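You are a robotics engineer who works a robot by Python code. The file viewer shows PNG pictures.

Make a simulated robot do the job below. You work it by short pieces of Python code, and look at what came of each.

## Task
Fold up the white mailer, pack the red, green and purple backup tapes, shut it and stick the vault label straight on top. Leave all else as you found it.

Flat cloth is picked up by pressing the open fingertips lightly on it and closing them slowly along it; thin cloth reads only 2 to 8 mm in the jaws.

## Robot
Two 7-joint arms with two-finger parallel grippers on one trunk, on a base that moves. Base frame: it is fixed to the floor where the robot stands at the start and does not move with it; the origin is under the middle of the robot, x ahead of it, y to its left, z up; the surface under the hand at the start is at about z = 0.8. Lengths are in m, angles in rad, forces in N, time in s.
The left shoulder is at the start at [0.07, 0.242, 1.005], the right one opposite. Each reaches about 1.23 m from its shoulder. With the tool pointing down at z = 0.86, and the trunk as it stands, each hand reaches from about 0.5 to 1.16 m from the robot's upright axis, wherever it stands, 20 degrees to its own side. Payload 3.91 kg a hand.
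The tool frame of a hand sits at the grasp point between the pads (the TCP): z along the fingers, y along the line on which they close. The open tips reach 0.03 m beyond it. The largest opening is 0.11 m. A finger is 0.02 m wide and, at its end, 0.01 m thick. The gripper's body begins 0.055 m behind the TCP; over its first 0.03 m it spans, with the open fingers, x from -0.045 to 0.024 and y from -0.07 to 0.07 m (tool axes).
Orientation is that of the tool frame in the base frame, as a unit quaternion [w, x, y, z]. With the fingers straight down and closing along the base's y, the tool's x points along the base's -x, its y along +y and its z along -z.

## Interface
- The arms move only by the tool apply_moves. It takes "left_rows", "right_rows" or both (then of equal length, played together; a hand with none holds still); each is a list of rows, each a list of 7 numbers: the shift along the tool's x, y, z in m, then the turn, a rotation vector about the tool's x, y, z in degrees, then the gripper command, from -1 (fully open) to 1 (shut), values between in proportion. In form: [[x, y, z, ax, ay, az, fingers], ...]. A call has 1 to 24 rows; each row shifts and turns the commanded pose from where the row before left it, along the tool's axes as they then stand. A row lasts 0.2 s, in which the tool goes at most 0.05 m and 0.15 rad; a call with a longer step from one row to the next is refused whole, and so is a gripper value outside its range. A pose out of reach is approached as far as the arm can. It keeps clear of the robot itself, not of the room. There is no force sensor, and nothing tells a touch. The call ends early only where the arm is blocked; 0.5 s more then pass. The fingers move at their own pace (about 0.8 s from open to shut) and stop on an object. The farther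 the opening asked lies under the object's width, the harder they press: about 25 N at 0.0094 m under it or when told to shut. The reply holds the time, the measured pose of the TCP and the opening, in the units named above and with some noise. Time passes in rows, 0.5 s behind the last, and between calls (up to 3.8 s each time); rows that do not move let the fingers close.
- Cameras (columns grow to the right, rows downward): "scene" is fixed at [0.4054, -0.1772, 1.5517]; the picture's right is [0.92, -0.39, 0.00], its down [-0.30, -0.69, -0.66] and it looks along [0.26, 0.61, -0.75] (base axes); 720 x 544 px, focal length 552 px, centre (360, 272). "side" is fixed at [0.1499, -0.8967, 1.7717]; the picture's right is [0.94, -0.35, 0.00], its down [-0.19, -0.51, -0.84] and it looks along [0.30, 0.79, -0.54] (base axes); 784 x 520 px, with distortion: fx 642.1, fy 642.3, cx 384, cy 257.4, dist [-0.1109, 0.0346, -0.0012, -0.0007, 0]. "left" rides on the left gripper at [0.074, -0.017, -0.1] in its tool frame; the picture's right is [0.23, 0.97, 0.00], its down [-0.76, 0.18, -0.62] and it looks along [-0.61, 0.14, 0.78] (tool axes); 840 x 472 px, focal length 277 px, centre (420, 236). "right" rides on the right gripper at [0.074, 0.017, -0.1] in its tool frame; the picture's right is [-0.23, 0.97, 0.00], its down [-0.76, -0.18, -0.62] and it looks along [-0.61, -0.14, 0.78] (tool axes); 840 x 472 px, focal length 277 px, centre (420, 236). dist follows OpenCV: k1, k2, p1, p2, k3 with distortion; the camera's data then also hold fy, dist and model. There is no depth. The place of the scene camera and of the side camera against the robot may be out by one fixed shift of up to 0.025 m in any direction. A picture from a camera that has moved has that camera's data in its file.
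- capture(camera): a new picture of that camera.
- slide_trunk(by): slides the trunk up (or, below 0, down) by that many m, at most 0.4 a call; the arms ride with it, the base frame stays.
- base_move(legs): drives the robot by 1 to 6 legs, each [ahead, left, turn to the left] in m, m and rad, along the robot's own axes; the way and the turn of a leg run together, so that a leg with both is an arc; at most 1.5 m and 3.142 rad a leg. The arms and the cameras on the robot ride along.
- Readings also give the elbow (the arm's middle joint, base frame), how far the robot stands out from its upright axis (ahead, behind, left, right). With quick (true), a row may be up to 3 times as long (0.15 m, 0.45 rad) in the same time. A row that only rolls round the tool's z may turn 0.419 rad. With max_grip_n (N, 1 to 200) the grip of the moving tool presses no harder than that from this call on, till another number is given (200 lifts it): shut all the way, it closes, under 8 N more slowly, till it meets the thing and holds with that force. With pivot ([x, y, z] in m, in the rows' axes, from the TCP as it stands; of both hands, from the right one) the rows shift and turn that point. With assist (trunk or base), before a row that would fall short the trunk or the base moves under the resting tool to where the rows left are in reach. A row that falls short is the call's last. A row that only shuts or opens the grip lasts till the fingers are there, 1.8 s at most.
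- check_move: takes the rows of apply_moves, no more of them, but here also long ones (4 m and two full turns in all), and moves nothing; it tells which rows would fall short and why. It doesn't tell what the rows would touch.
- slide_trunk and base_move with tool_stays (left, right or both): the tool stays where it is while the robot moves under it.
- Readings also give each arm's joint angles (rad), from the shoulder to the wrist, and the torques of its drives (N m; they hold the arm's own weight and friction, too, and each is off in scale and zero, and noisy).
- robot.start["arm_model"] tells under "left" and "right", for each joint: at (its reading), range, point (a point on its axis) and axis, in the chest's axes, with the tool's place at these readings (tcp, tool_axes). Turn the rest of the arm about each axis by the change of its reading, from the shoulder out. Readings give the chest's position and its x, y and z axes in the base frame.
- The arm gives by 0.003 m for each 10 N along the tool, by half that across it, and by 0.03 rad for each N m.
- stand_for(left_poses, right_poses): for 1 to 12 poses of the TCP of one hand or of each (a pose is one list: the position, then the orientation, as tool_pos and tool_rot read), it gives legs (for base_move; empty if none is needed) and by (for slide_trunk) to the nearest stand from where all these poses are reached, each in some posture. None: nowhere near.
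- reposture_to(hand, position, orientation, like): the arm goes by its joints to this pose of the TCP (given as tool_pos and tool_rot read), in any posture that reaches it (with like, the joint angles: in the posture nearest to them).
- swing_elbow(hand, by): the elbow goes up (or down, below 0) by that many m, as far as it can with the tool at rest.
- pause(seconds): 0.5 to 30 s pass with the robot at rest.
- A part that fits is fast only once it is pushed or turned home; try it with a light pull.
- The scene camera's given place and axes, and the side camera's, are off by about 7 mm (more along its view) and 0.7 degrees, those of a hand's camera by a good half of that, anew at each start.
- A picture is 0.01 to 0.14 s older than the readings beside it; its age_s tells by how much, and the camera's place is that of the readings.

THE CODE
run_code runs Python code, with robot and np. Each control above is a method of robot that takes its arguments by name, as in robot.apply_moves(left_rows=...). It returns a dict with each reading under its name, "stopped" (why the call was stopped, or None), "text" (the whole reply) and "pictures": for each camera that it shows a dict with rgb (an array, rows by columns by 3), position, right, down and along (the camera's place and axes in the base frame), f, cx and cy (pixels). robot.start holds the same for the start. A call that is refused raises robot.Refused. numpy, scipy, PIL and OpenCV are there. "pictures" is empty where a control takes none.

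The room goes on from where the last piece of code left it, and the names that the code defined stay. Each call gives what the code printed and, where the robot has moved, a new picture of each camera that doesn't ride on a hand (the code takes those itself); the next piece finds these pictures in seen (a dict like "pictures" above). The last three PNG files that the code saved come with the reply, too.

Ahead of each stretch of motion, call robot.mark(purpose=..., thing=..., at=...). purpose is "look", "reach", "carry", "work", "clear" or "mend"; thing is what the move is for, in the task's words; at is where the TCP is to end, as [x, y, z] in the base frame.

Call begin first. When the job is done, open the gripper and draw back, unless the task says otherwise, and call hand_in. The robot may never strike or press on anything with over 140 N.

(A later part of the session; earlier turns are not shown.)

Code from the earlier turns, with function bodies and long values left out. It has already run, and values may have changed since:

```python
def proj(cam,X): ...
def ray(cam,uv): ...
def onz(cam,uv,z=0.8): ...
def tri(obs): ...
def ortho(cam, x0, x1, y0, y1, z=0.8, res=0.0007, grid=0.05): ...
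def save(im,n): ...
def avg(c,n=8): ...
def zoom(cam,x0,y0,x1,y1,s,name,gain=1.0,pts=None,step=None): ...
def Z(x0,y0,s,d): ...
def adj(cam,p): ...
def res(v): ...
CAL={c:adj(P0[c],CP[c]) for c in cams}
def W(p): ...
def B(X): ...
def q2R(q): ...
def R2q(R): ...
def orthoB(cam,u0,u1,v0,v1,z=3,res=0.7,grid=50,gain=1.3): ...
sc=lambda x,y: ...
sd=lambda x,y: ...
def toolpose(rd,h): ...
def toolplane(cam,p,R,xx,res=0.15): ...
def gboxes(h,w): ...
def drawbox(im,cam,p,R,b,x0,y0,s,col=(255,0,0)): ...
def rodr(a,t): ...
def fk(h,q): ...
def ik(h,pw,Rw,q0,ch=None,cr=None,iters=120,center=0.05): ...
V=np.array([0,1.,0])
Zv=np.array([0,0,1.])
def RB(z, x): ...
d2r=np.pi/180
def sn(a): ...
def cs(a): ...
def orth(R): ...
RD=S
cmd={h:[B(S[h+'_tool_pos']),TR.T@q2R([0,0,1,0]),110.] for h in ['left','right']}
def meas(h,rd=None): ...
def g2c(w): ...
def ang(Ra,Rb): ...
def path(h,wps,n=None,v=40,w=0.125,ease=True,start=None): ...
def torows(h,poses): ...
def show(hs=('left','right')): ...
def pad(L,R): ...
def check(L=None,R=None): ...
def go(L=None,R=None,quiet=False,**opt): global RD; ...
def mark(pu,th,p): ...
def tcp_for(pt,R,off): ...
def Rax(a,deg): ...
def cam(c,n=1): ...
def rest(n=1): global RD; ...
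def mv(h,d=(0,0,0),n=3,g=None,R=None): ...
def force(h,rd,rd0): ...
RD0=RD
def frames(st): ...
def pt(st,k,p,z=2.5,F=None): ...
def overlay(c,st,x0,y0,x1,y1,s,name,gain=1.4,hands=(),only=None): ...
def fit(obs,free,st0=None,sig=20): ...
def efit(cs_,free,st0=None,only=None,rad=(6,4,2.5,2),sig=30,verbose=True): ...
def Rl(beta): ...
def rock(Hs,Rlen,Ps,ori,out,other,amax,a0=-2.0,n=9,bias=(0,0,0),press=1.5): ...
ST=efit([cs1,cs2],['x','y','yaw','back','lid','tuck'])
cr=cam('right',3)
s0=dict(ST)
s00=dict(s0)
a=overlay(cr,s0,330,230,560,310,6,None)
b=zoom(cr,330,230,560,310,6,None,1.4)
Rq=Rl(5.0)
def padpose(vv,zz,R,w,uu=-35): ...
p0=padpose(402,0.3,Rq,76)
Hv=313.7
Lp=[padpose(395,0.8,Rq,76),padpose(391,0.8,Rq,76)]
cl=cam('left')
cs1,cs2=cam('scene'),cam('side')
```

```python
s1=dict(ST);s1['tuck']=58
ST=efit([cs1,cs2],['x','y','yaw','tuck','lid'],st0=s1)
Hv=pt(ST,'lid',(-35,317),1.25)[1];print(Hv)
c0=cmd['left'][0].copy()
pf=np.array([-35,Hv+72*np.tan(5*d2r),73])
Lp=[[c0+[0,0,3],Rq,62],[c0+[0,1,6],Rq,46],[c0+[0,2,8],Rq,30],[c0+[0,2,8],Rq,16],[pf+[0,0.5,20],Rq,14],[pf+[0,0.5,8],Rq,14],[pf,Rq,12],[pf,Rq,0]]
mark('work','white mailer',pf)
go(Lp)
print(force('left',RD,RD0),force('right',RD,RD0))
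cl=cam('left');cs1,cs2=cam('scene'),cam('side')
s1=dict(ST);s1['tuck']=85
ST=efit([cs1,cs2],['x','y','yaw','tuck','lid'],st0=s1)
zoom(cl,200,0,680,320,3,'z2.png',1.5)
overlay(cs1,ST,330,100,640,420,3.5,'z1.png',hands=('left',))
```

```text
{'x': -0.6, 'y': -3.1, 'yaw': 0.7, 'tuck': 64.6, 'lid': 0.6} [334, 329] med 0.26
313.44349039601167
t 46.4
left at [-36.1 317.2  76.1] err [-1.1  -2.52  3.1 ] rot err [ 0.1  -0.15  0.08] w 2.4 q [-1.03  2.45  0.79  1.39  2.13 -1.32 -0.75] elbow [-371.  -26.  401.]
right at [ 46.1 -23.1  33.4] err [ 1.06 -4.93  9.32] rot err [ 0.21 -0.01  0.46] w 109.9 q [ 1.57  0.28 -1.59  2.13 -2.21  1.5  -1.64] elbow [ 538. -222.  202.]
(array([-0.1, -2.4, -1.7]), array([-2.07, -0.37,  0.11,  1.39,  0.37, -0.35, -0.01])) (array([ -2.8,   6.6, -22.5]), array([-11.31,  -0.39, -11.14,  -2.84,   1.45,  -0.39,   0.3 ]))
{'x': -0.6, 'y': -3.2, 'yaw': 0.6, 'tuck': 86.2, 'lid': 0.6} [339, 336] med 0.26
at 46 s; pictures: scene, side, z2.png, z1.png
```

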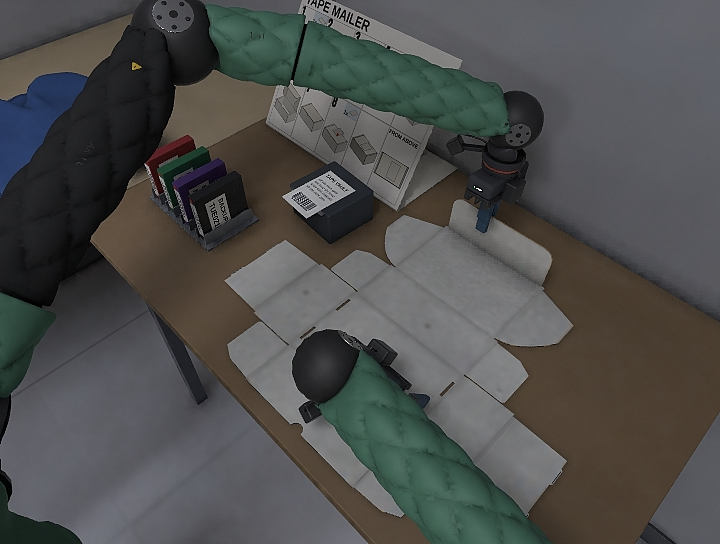

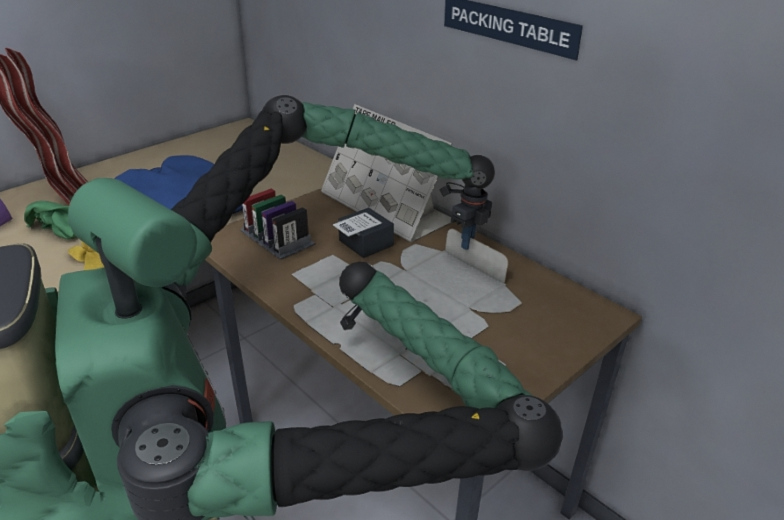

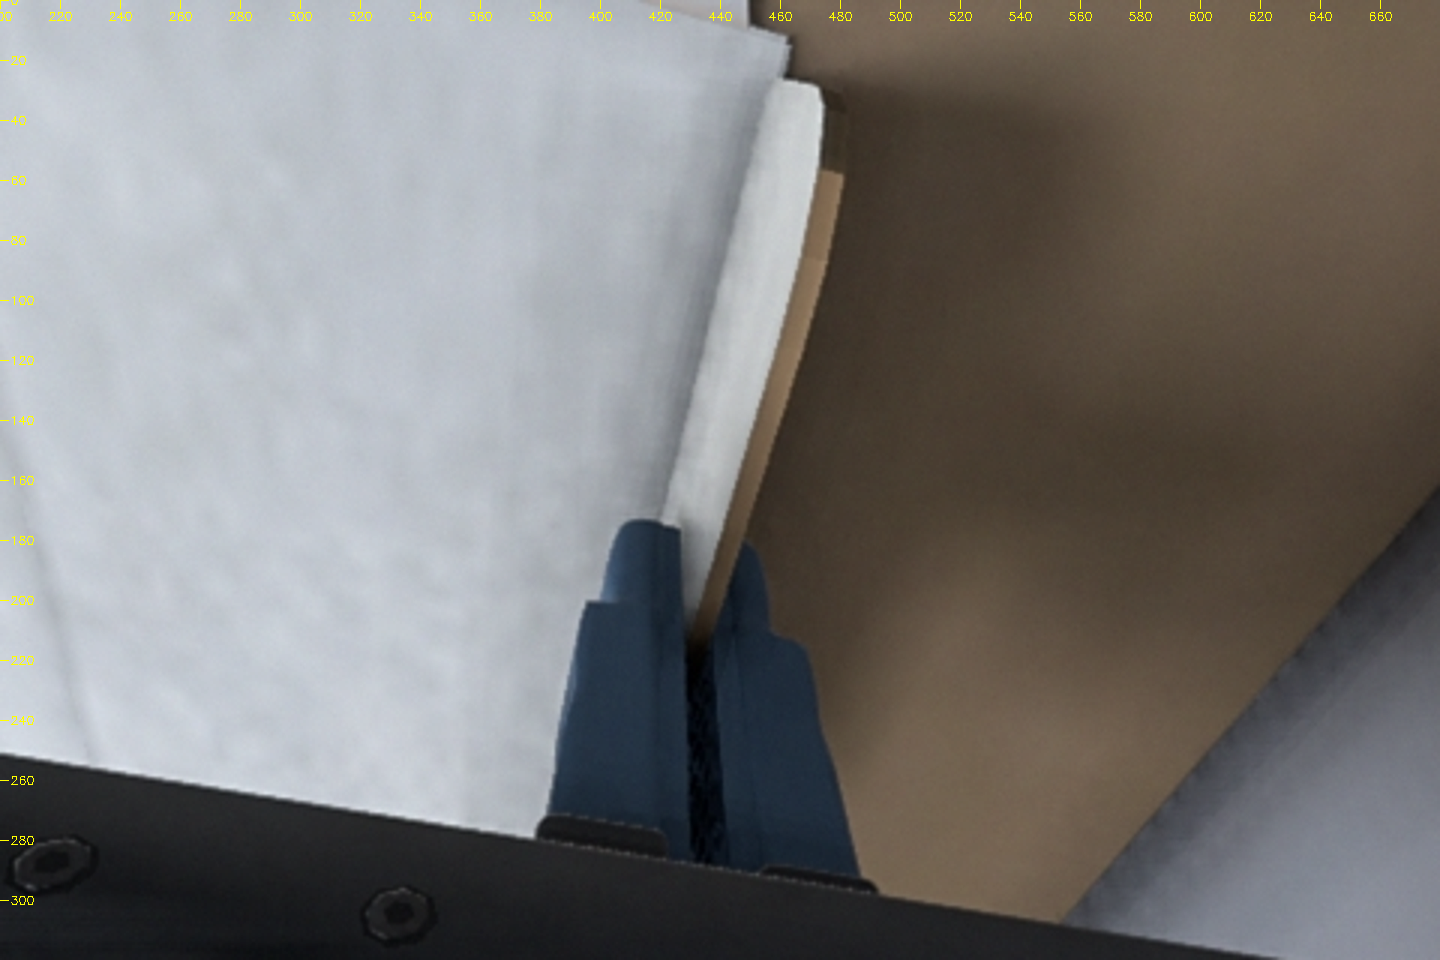

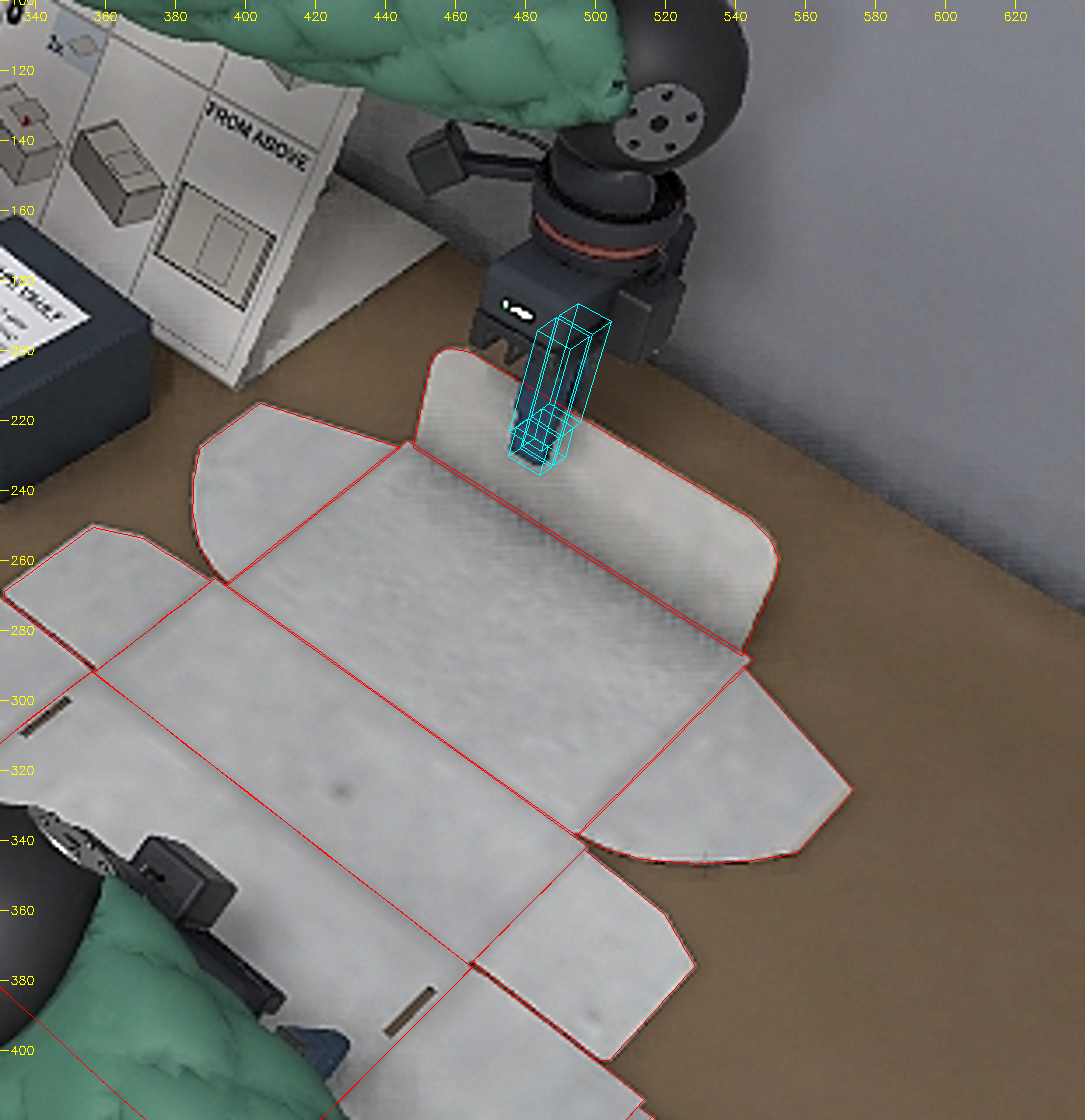

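```python
Hb=pt(ST,'floor',(-35,77.5),1.25);ev=Rax(Zv,ST['yaw'])@V;print(Hb)
def lidpose(th,be,rad=240.7,g=0):
    T=Hb+rad*(cs(th)*ev+sn(th)*Zv);R=Rl(be)
    return [T-73.5*R[:,2],R,g]
ths=[2,7,14,22,30,38,46,54,62,70,78,86,93,99,104,106]
Lp=[lidpose(t,np.interp(t,[0,60,106],[5,3,-10])) for t in ths]
print(Lp[0][0],cmd['left'][0]);check(Lp)
mark('work','white mailer',Lp[-1][0])
go(Lp)
print(force('left',RD,RD0),force('right',RD,RD0))
cl=cam('left');cs1,cs2=cam('scene'),cam('side')
s1=dict(ST);s1.update(tuck=-6,back=104,lid=3)
ST=efit([cs1,cs2],['x','y','yaw','back','lid','tuck'],st0=s1)
overlay(cs1,ST,210,60,600,544,2.5,'z1.png',hands=('left',))
overlay(cs2,ST,260,100,540,410,4,'z2.png',hands=('left',))
```

```text
[-36.4768  73.9218   1.25  ]
[-39.1909 320.7806  82.878 ] [-35.     319.7427  73.    ]
every row is in reach
t 50.0
left at [-35.1  -7.7 304.8] err [ 0.65 -2.47 -0.21] rot err [ 0.4  -0.    0.29] w 2.4 q [-0.41  2.28  0.82  2.14  2.07 -1.4  -0.21] elbow [-510. -194.  535.]
right at [ 45.2 -21.4  33.1] err [ 0.23 -3.21  9.02] rot err [ 0.46 -0.02  0.72] w 109.9 q [ 1.57  0.28 -1.59  2.12 -2.21  1.49 -1.65] elbow [ 536. -224.  199.]
(array([ 30.4,  20.2, -19.7]), array([-18.3 ,   6.35,   1.13,  -4.33,   0.33,  -1.47,  -0.33])) (array([  2.5,   2.7, -23. ]), array([-11.61,   2.22, -12.76,  -2.06,   2.42,   0.67,   0.48]))
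{'x': -1.9, 'y': -2.5, 'yaw': 1.1, 'back': 104.2, 'lid': 3.0, 'tuck': -5.5} [292, 291] med 0.48
at 50 s; pictures: scene, side, z1.png, z2.png
```

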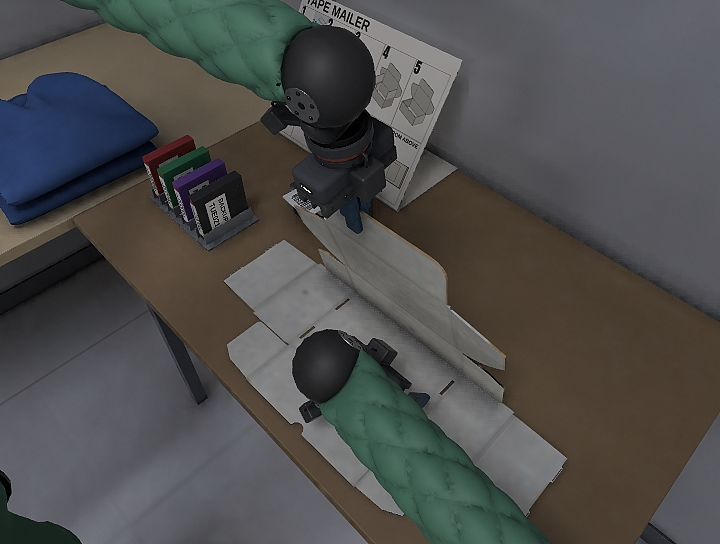

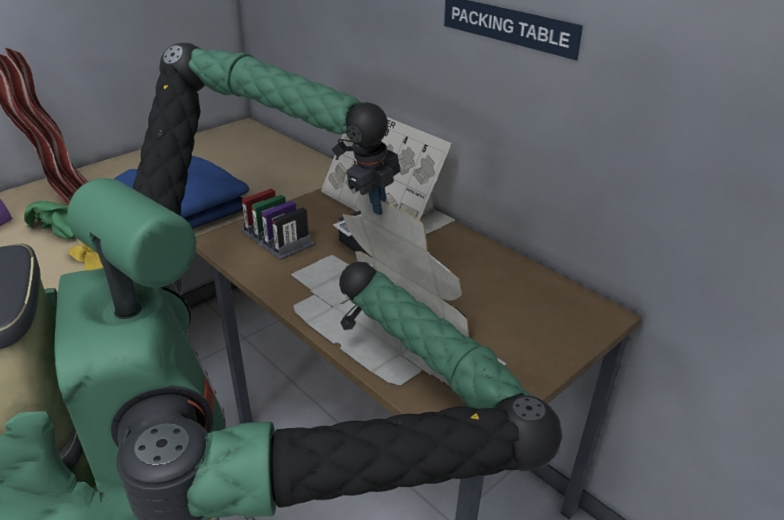

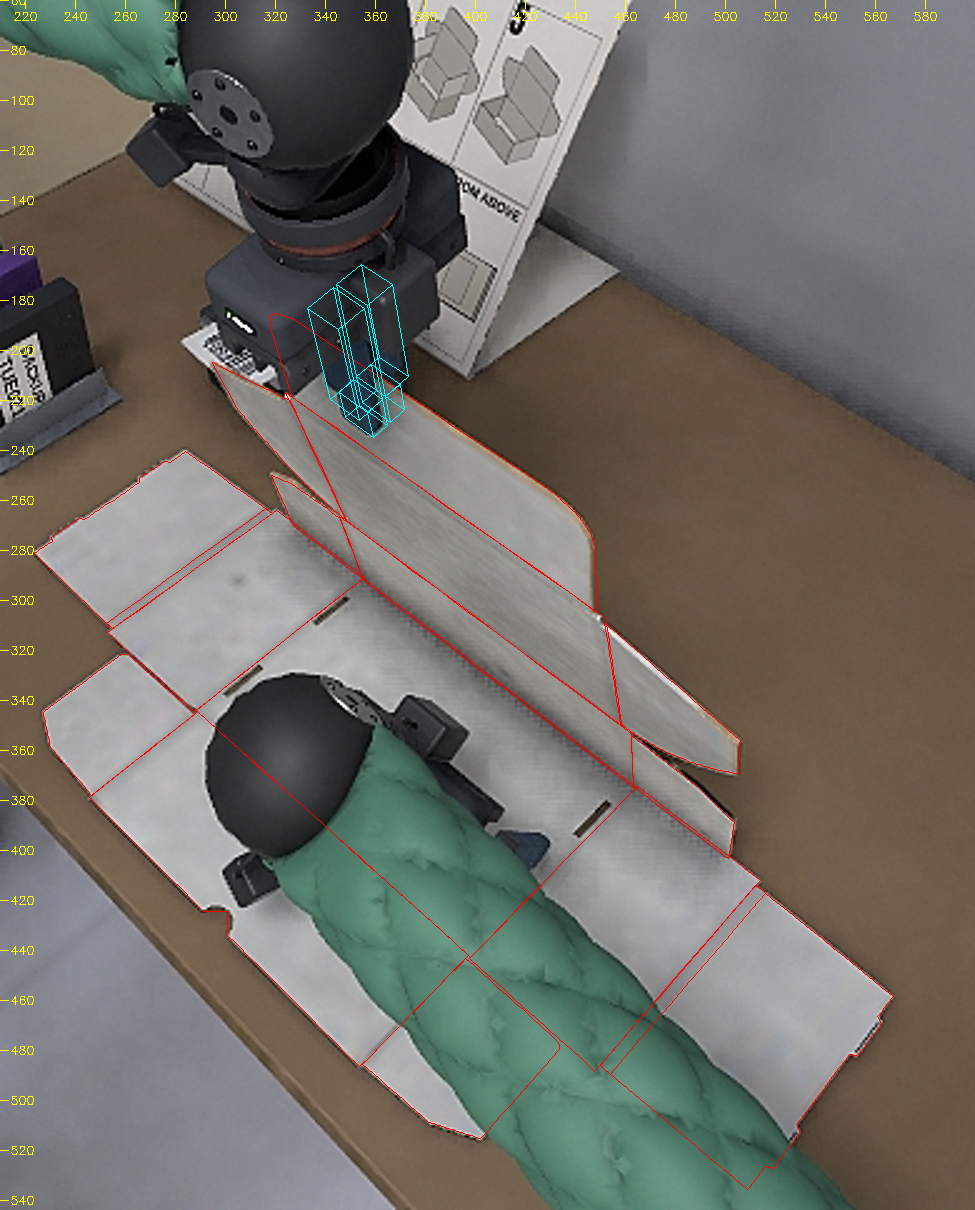

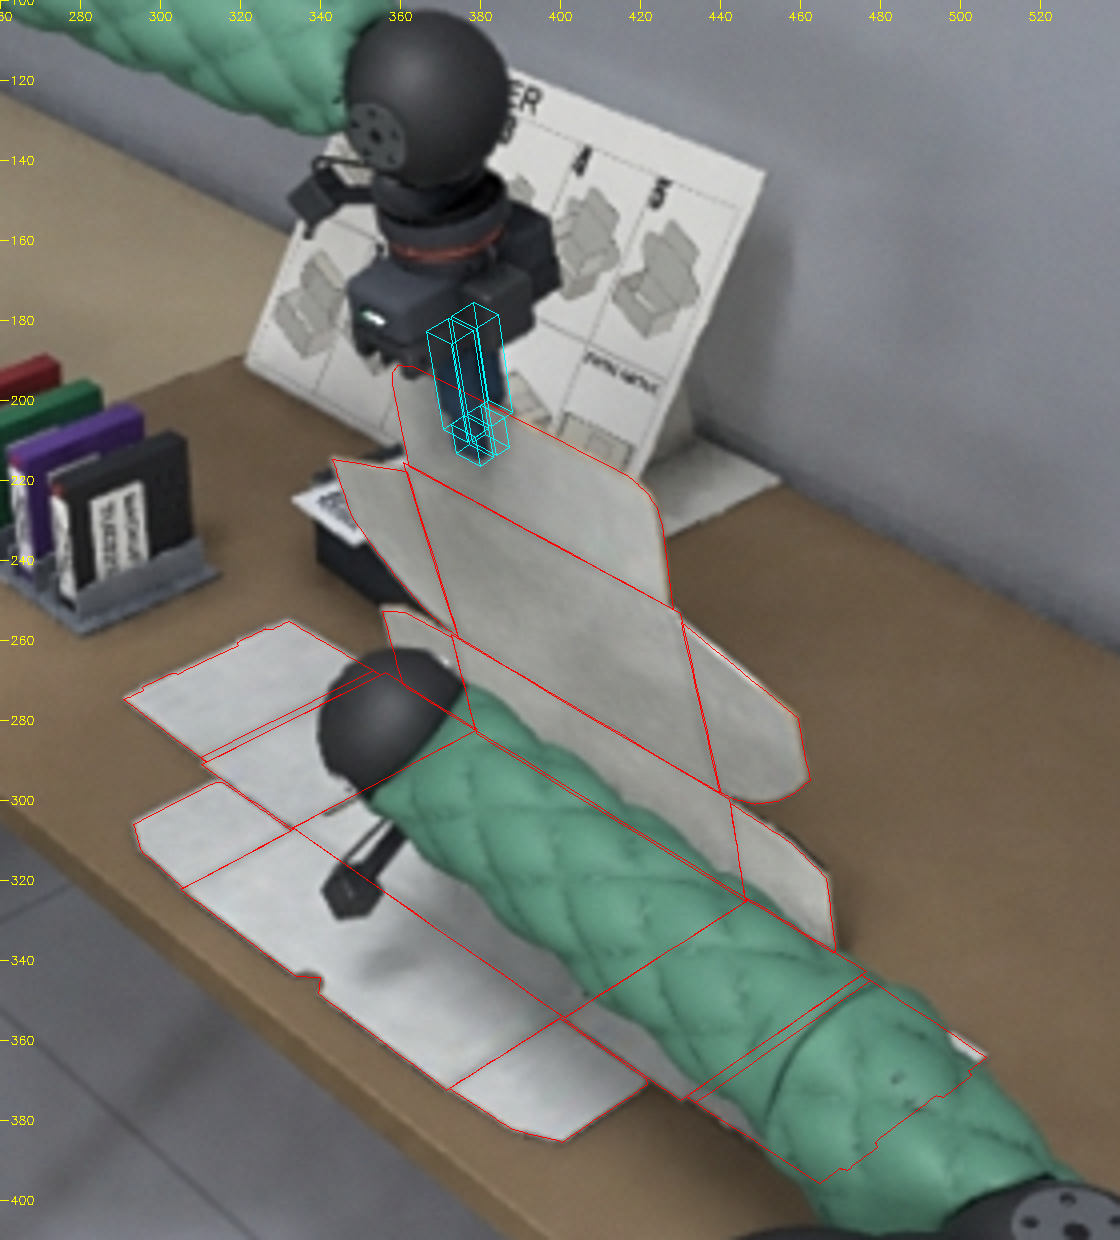

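```python
p1=np.array([-36,38,316.])
Lp=path('left',[(cmd['left'][0]+[0,6,3],Rl(-9),50),(p1,Rl(-3),110)],n=5)
mark('work','white mailer',p1)
go(Lp)
cl=cam('left');cs1,cs2=cam('scene'),cam('side')
zoom(cs1,250,60,600,450,3,'z1.png',1.4)
zoom(cs2,260,100,540,410,4,'z2.png',1.4)
save(cl['rgb'],'l.png')
```

```text
t 51.6
left at [-36.6  35.3 317.7] err [-0.56 -2.67  1.7 ] rot err [ 0.09 -0.25  0.13] w 110.1 q [-0.48  2.29  0.84  2.    2.17 -1.47 -0.33] elbow [-495. -176.  527.]
right at [ 45.2 -21.5  32.9] err [ 0.2  -3.3   8.82] rot err [ 0.46 -0.02  0.72] w 109.9 q [ 1.56  0.28 -1.59  2.12 -2.21  1.49 -1.65] elbow [ 539. -225.  201.]
at 52 s; pictures: scene, side, z1.png, z2.png, l.png
```

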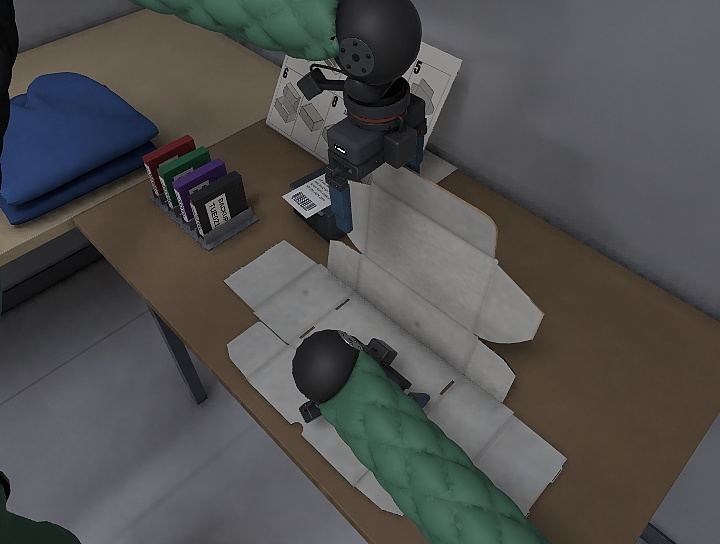

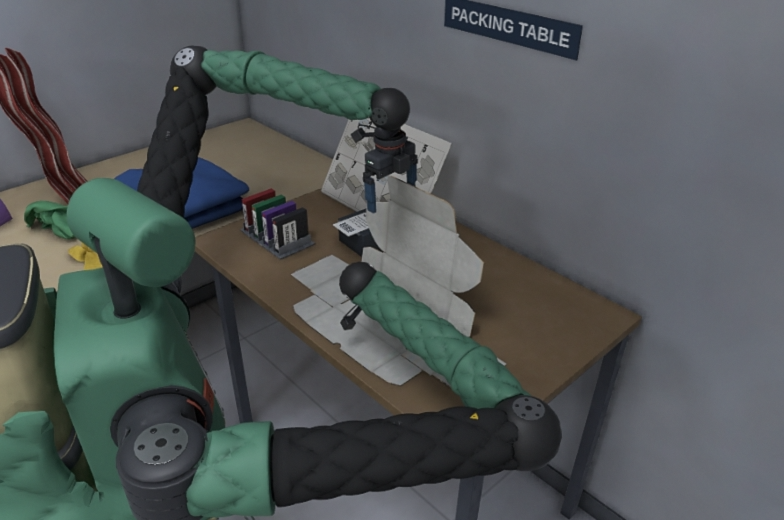

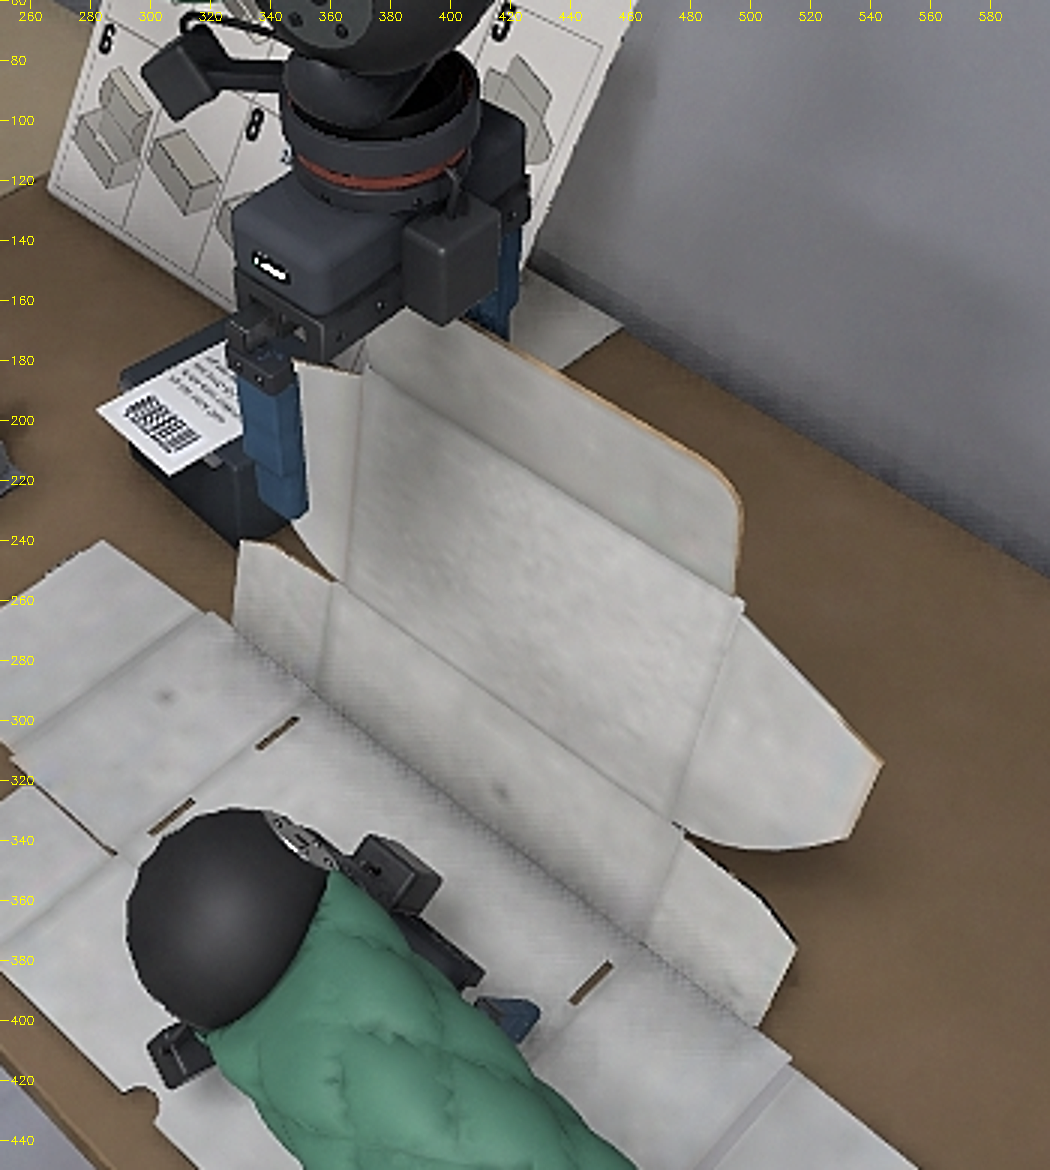

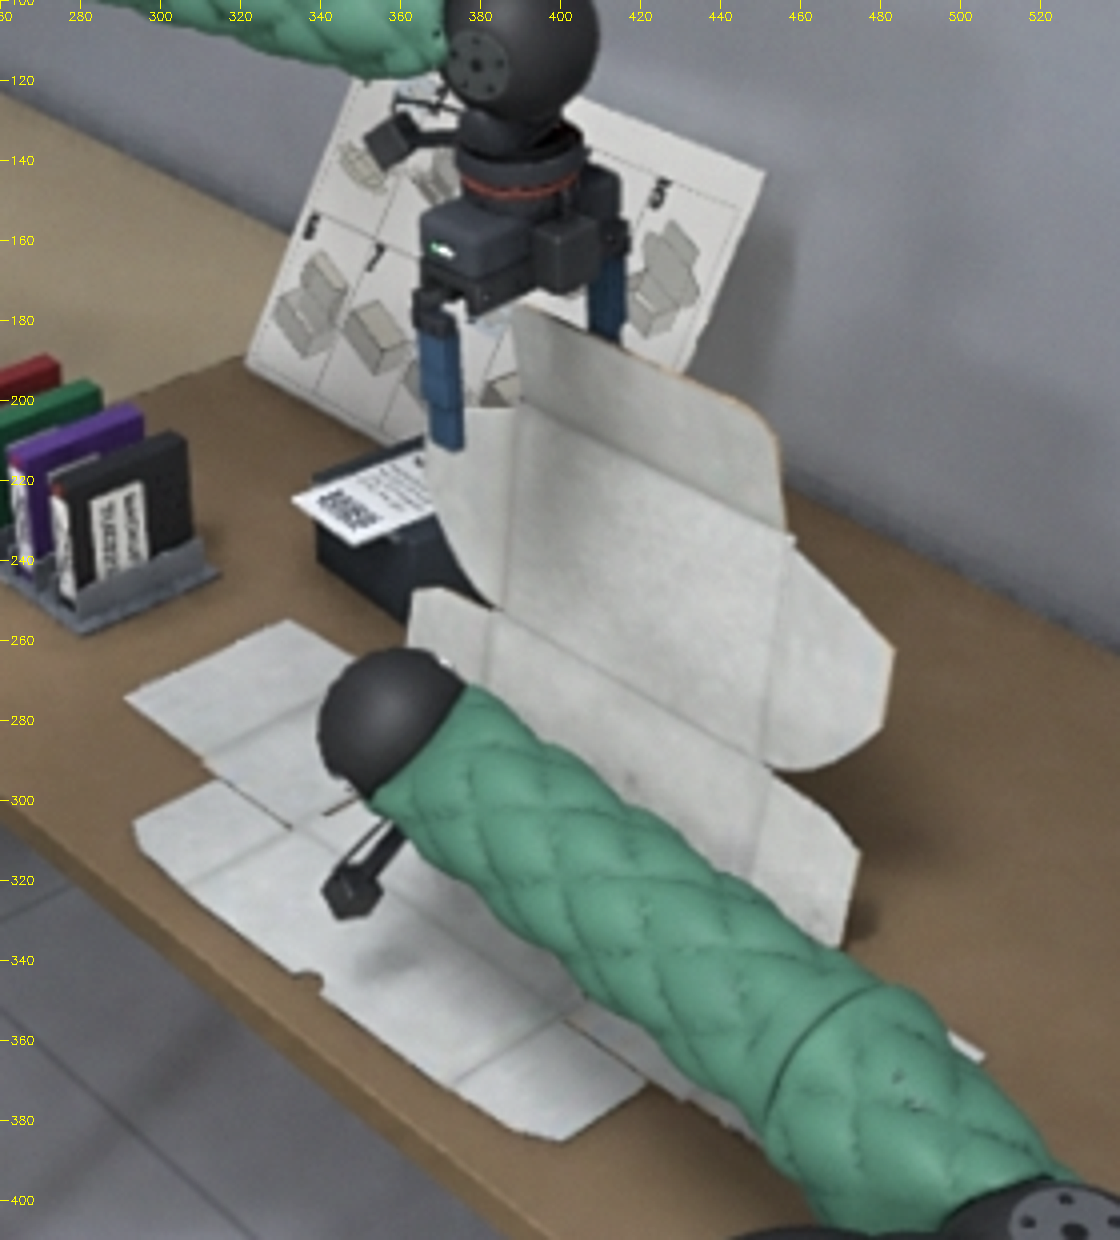

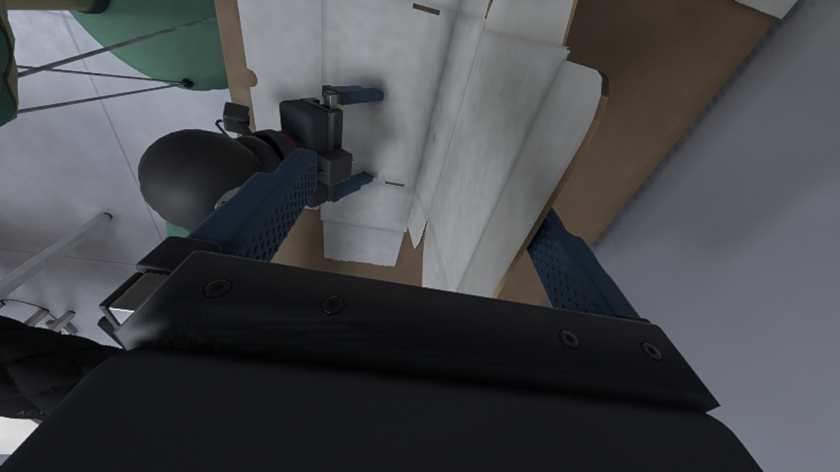

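```python
cl=cam('left');cs1,cs2=cam('scene',2),cam('side',2)
s1=dict(ST);s1.update(tuck=12,back=84,lid=0)
ST=efit([cs1,cs2],['x','y','yaw','back','lid','tuck','dR','eBR'],st0=s1,rad=(8,6,4,2.5,2))
print(pt(ST,'tuck',[(-35,398.5),(-35,317),(-35,360)],0),meas('left')[0]+meas('left')[1]@[0,55,30])
overlay(cs1,ST,250,60,600,450,3,'z1.png',hands=('left',))
overlay(cl,ST,300,0,700,330,3,'z2.png',hands=('left',))
```

```text
{'x': -1.6, 'y': -2.4, 'yaw': 1.1, 'back': 81.1, 'lid': 4.6, 'tuck': 15.9, 'dR': -0.9, 'eBR': -0.8} [306, 340] med 0.31
[[-38.2401  84.705  319.6196]
 [-38.5456 101.104  239.7871]
 [-38.3844  92.4518 281.9073]] [-36.5697  91.8608 290.7047]
at 52 s; pictures: z1.png, z2.png
```

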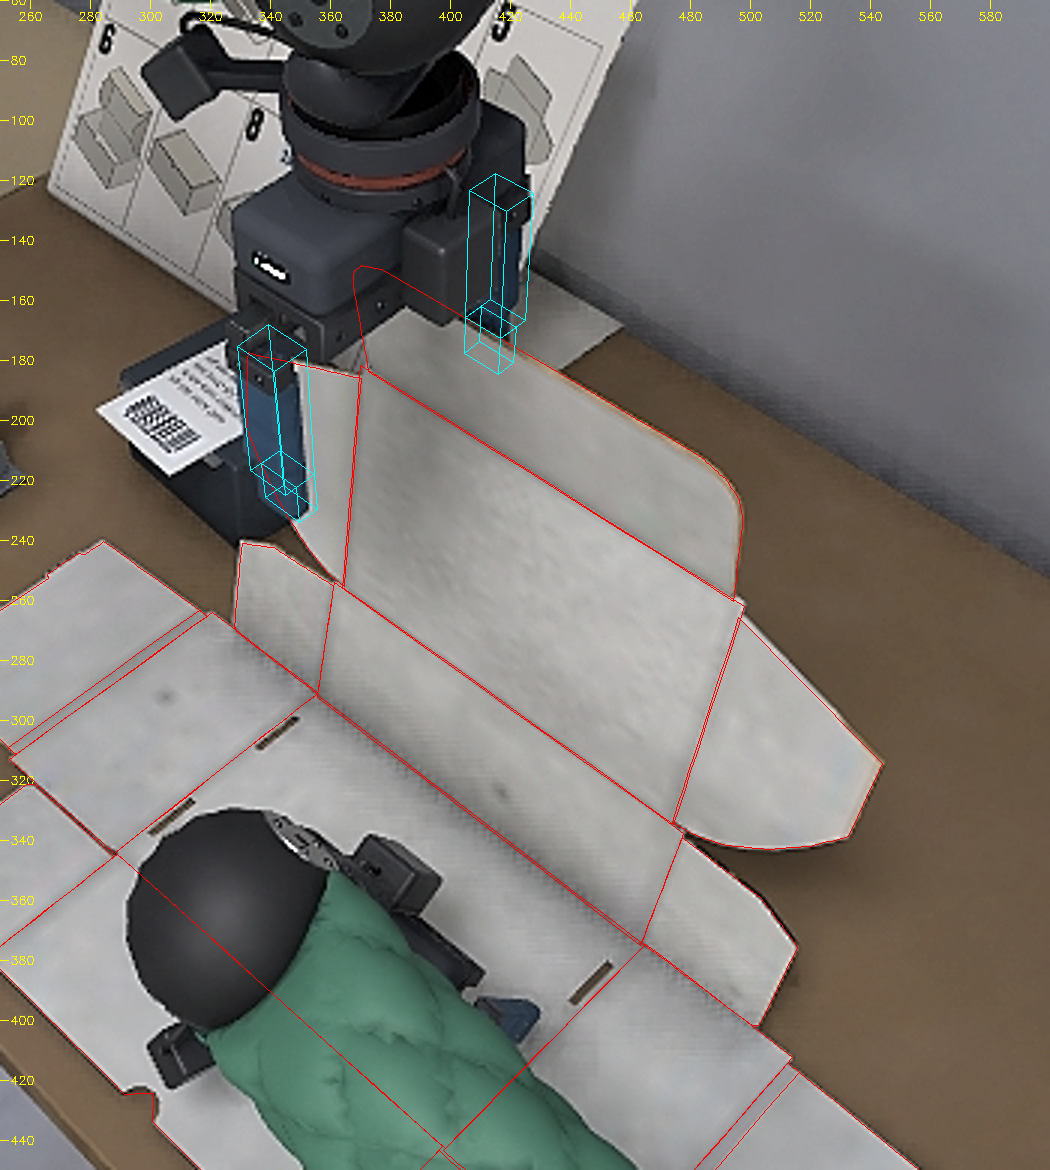

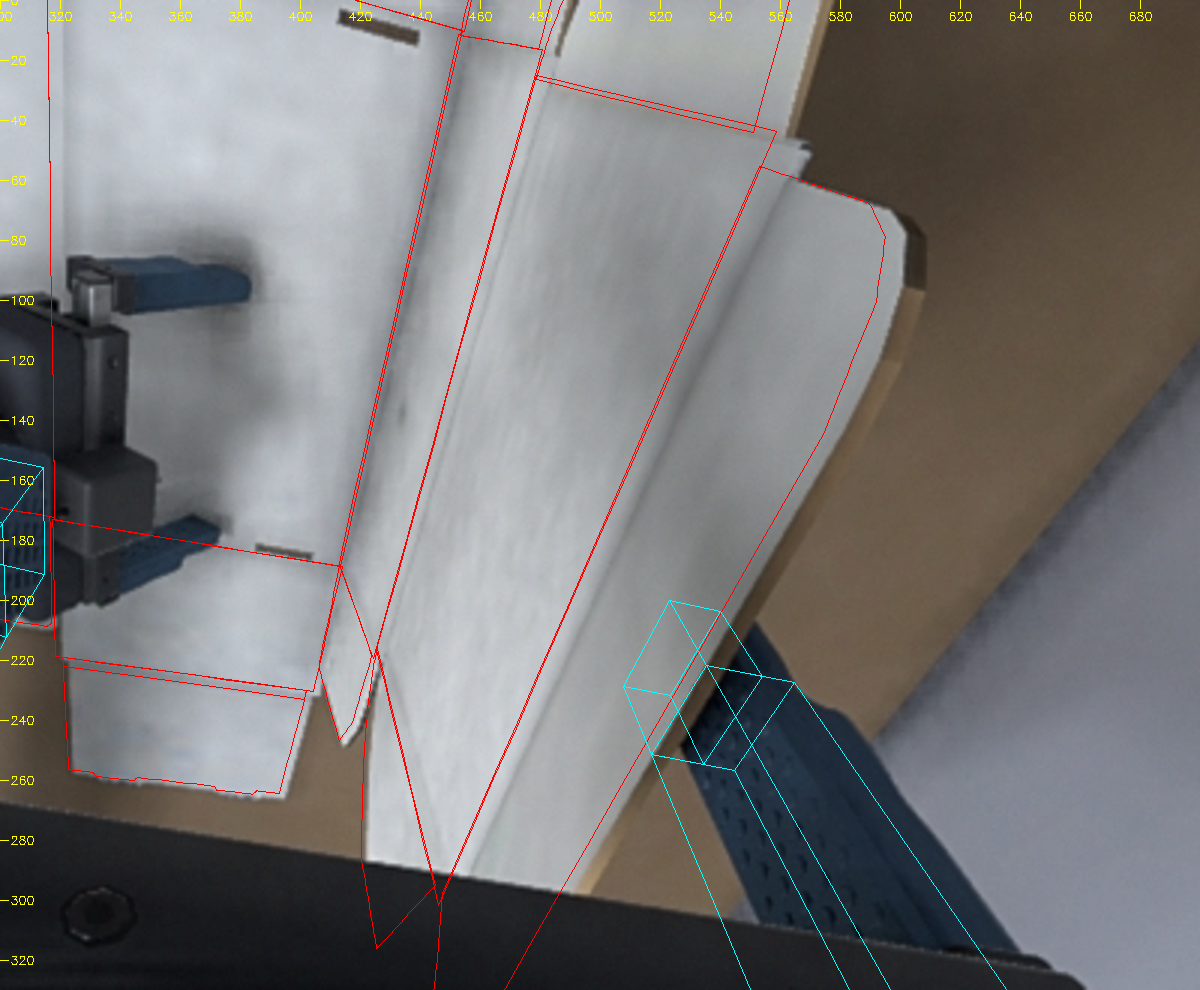

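```python
Hb=pt(ST,'floor',(-35,77.5),1.25);ev=Rax(Zv,ST['yaw'])@V
pA=lidpose(96,-8,239.3,14)
Lp=path('left',[(pA[0],pA[1],14)],n=4)+[[pA[0],pA[1],0]]
Lp+=[lidpose(t,b,r) for t,b,r in [(100,-9,240),(107,-11,240.7),(113,-13,240.8),(118,-15,240.8),(120.5,-16,240.8)]]
check(Lp)
mark('work','white mailer',Lp[-1][0])
go(Lp)
cs1,cs2=cam('scene'),cam('side')
s1=dict(ST);s1.update(tuck=-14,back=119,lid=2,dR=0,eBR=0)
ST=efit([cs1,cs2],['x','y','yaw','back','lid','tuck'],st0=s1)
overlay(cs1,ST,210,60,600,544,2.5,'z1.png',hands=('left',))
overlay(cs2,ST,260,100,540,410,4,'z2.png',hands=('left',))
```

```text
every row is in reach
t 54.5
left at [-37.6 -71.  282.1] err [-1.78 -2.93  2.72] rot err [0.55 0.   0.19] w 2.5 q [-0.35  2.27  0.83  2.32  1.98 -1.35 -0.05] elbow [-525. -216.  543.]
right at [ 45.2 -21.4  32.9] err [ 0.23 -3.21  8.82] rot err [ 0.46 -0.02  0.72] w 109.9 q [ 1.56  0.28 -1.59  2.12 -2.21  1.49 -1.65] elbow [ 539. -225.  201.]
{'x': -1.5, 'y': -2.5, 'yaw': 1.1, 'back': 124.3, 'lid': -5.2, 'tuck': -13.3} [365, 274] med 0.45
at 55 s; pictures: scene, side, z1.png, z2.png
```

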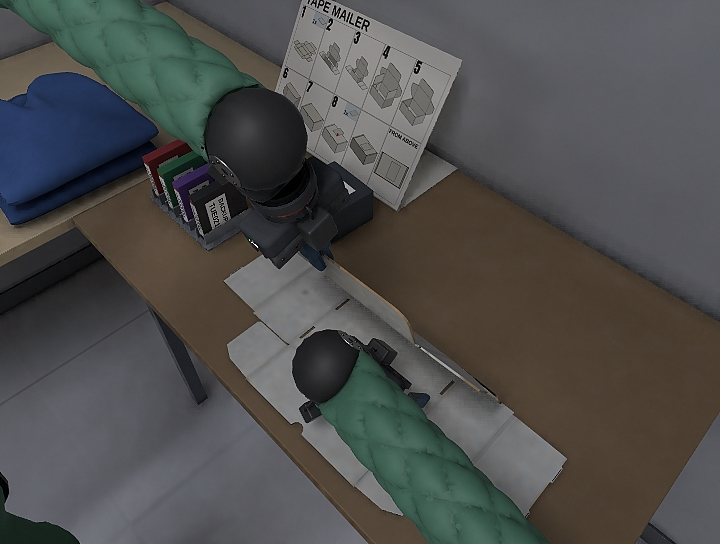

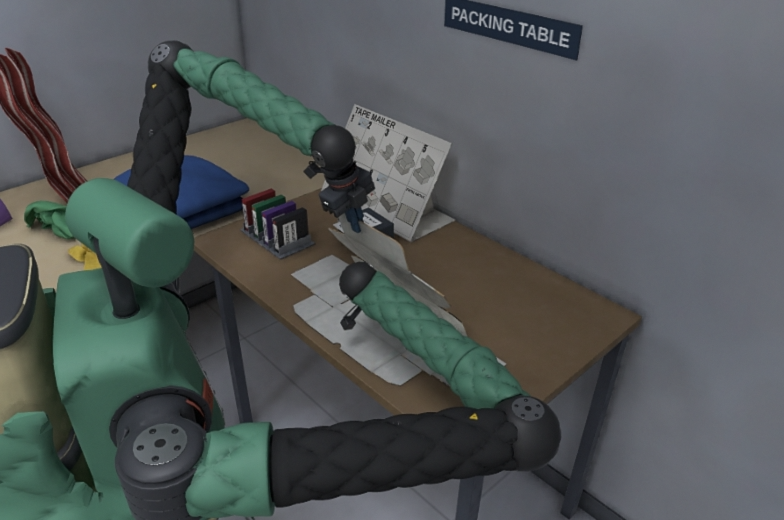

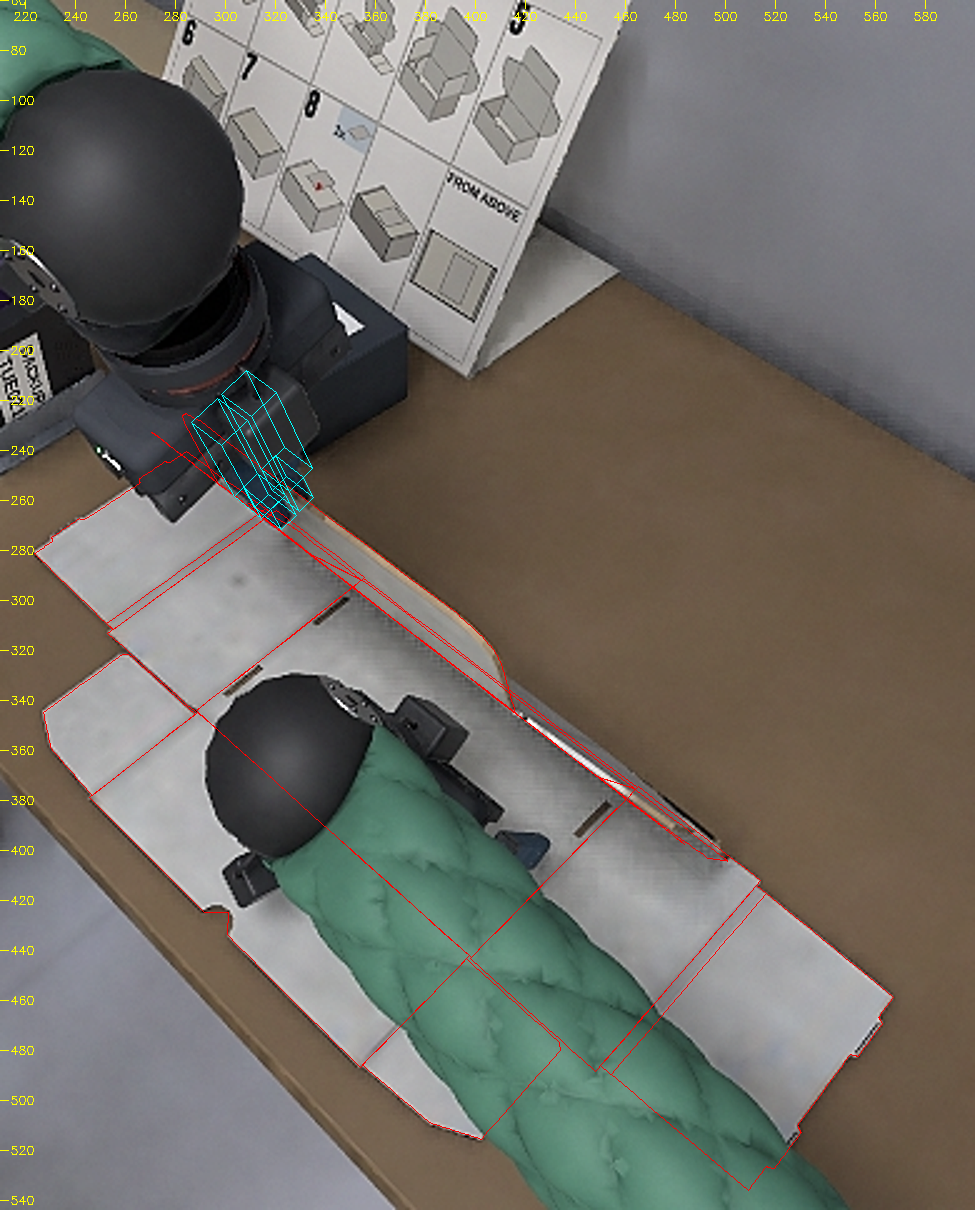

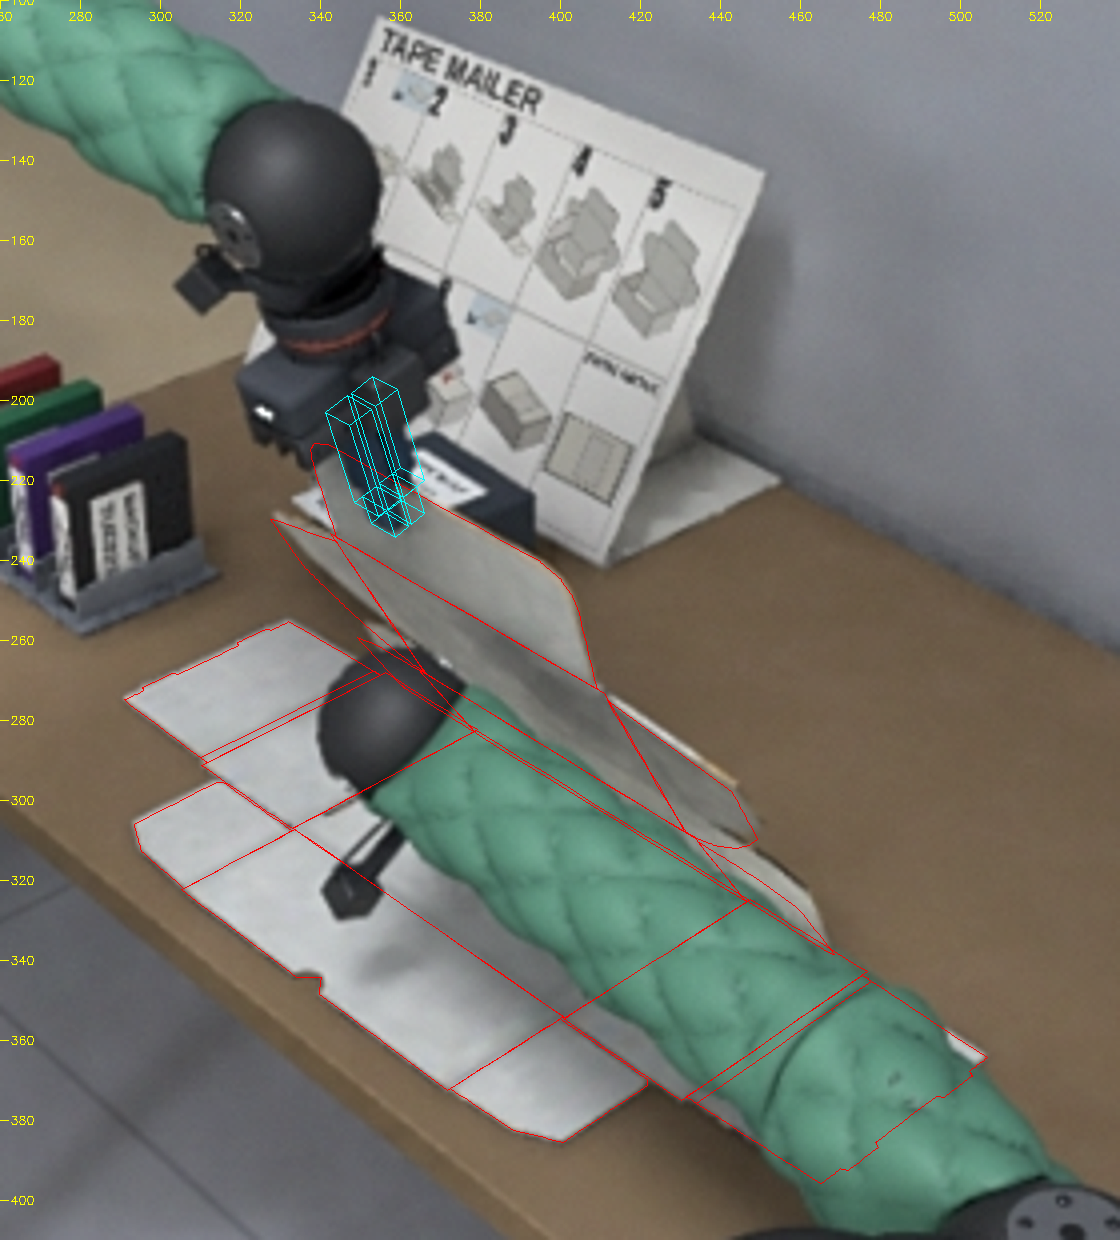

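```python
s1=dict(ST);s1.update(tuck=-18,back=115,lid=9)
efit([cs1,cs2],['back','lid','tuck'],st0=s1,rad=(2,2,1.5))
p1=np.array([-36,52,318.])
Lp=[lidpose(116,-14,240.5,30),lidpose(110,-11,241,70),lidpose(103,-7,242,110),lidpose(98,-4,243,110),[p1,Rl(-3),110]]
mark('work','white mailer',p1)
go(Lp)
cl=cam('left');cs1,cs2=cam('scene',2),cam('side',2)
s1=dict(ST);s1.update(tuck=8,back=89,lid=2)
ST=efit([cs1,cs2],['x','y','yaw','back','lid','tuck'],st0=s1,rad=(8,6,4,2.5,2))
print(pt(ST,'tuck',[(-35,398.5),(-35,317),(-35,360)],0),meas('left')[0]+meas('left')[1]@[0,55,30])
overlay(cs1,ST,250,60,600,450,3,'z1.png',hands=('left',))
overlay(cl,ST,300,0,700,330,3,'z2.png',hands=('left',))
```

```text
{'back': 115.2, 'lid': 9.6, 'tuck': -19.2} [269, 283] med 0.29
t 56.0
left at [-36.5  49.3 318.8] err [-0.49 -2.75  0.8 ] rot err [ 0.05  0.   -0.02] w 110.1 q [-0.49  2.3   0.83  1.97  2.17 -1.48 -0.36] elbow [-493. -174.  528.]
right at [ 45.2 -21.4  32.9] err [ 0.23 -3.21  8.82] rot err [ 0.46 -0.02  0.72] w 109.9 q [ 1.57  0.28 -1.59  2.12 -2.21  1.49 -1.65] elbow [ 539. -224.  202.]
{'x': -1.5, 'y': -2.4, 'yaw': 1.1, 'back': 80.1, 'lid': 15.2, 'tuck': 6.1} [246, 268] med 0.47
[[-37.6937  61.6001 319.1939]
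 [-37.9934  77.7368 239.3079]
 [-37.8353  69.2229 281.4563]] [-36.4759 105.7731 291.7713]
at 56 s; pictures: scene, side, z1.png, z2.png
```

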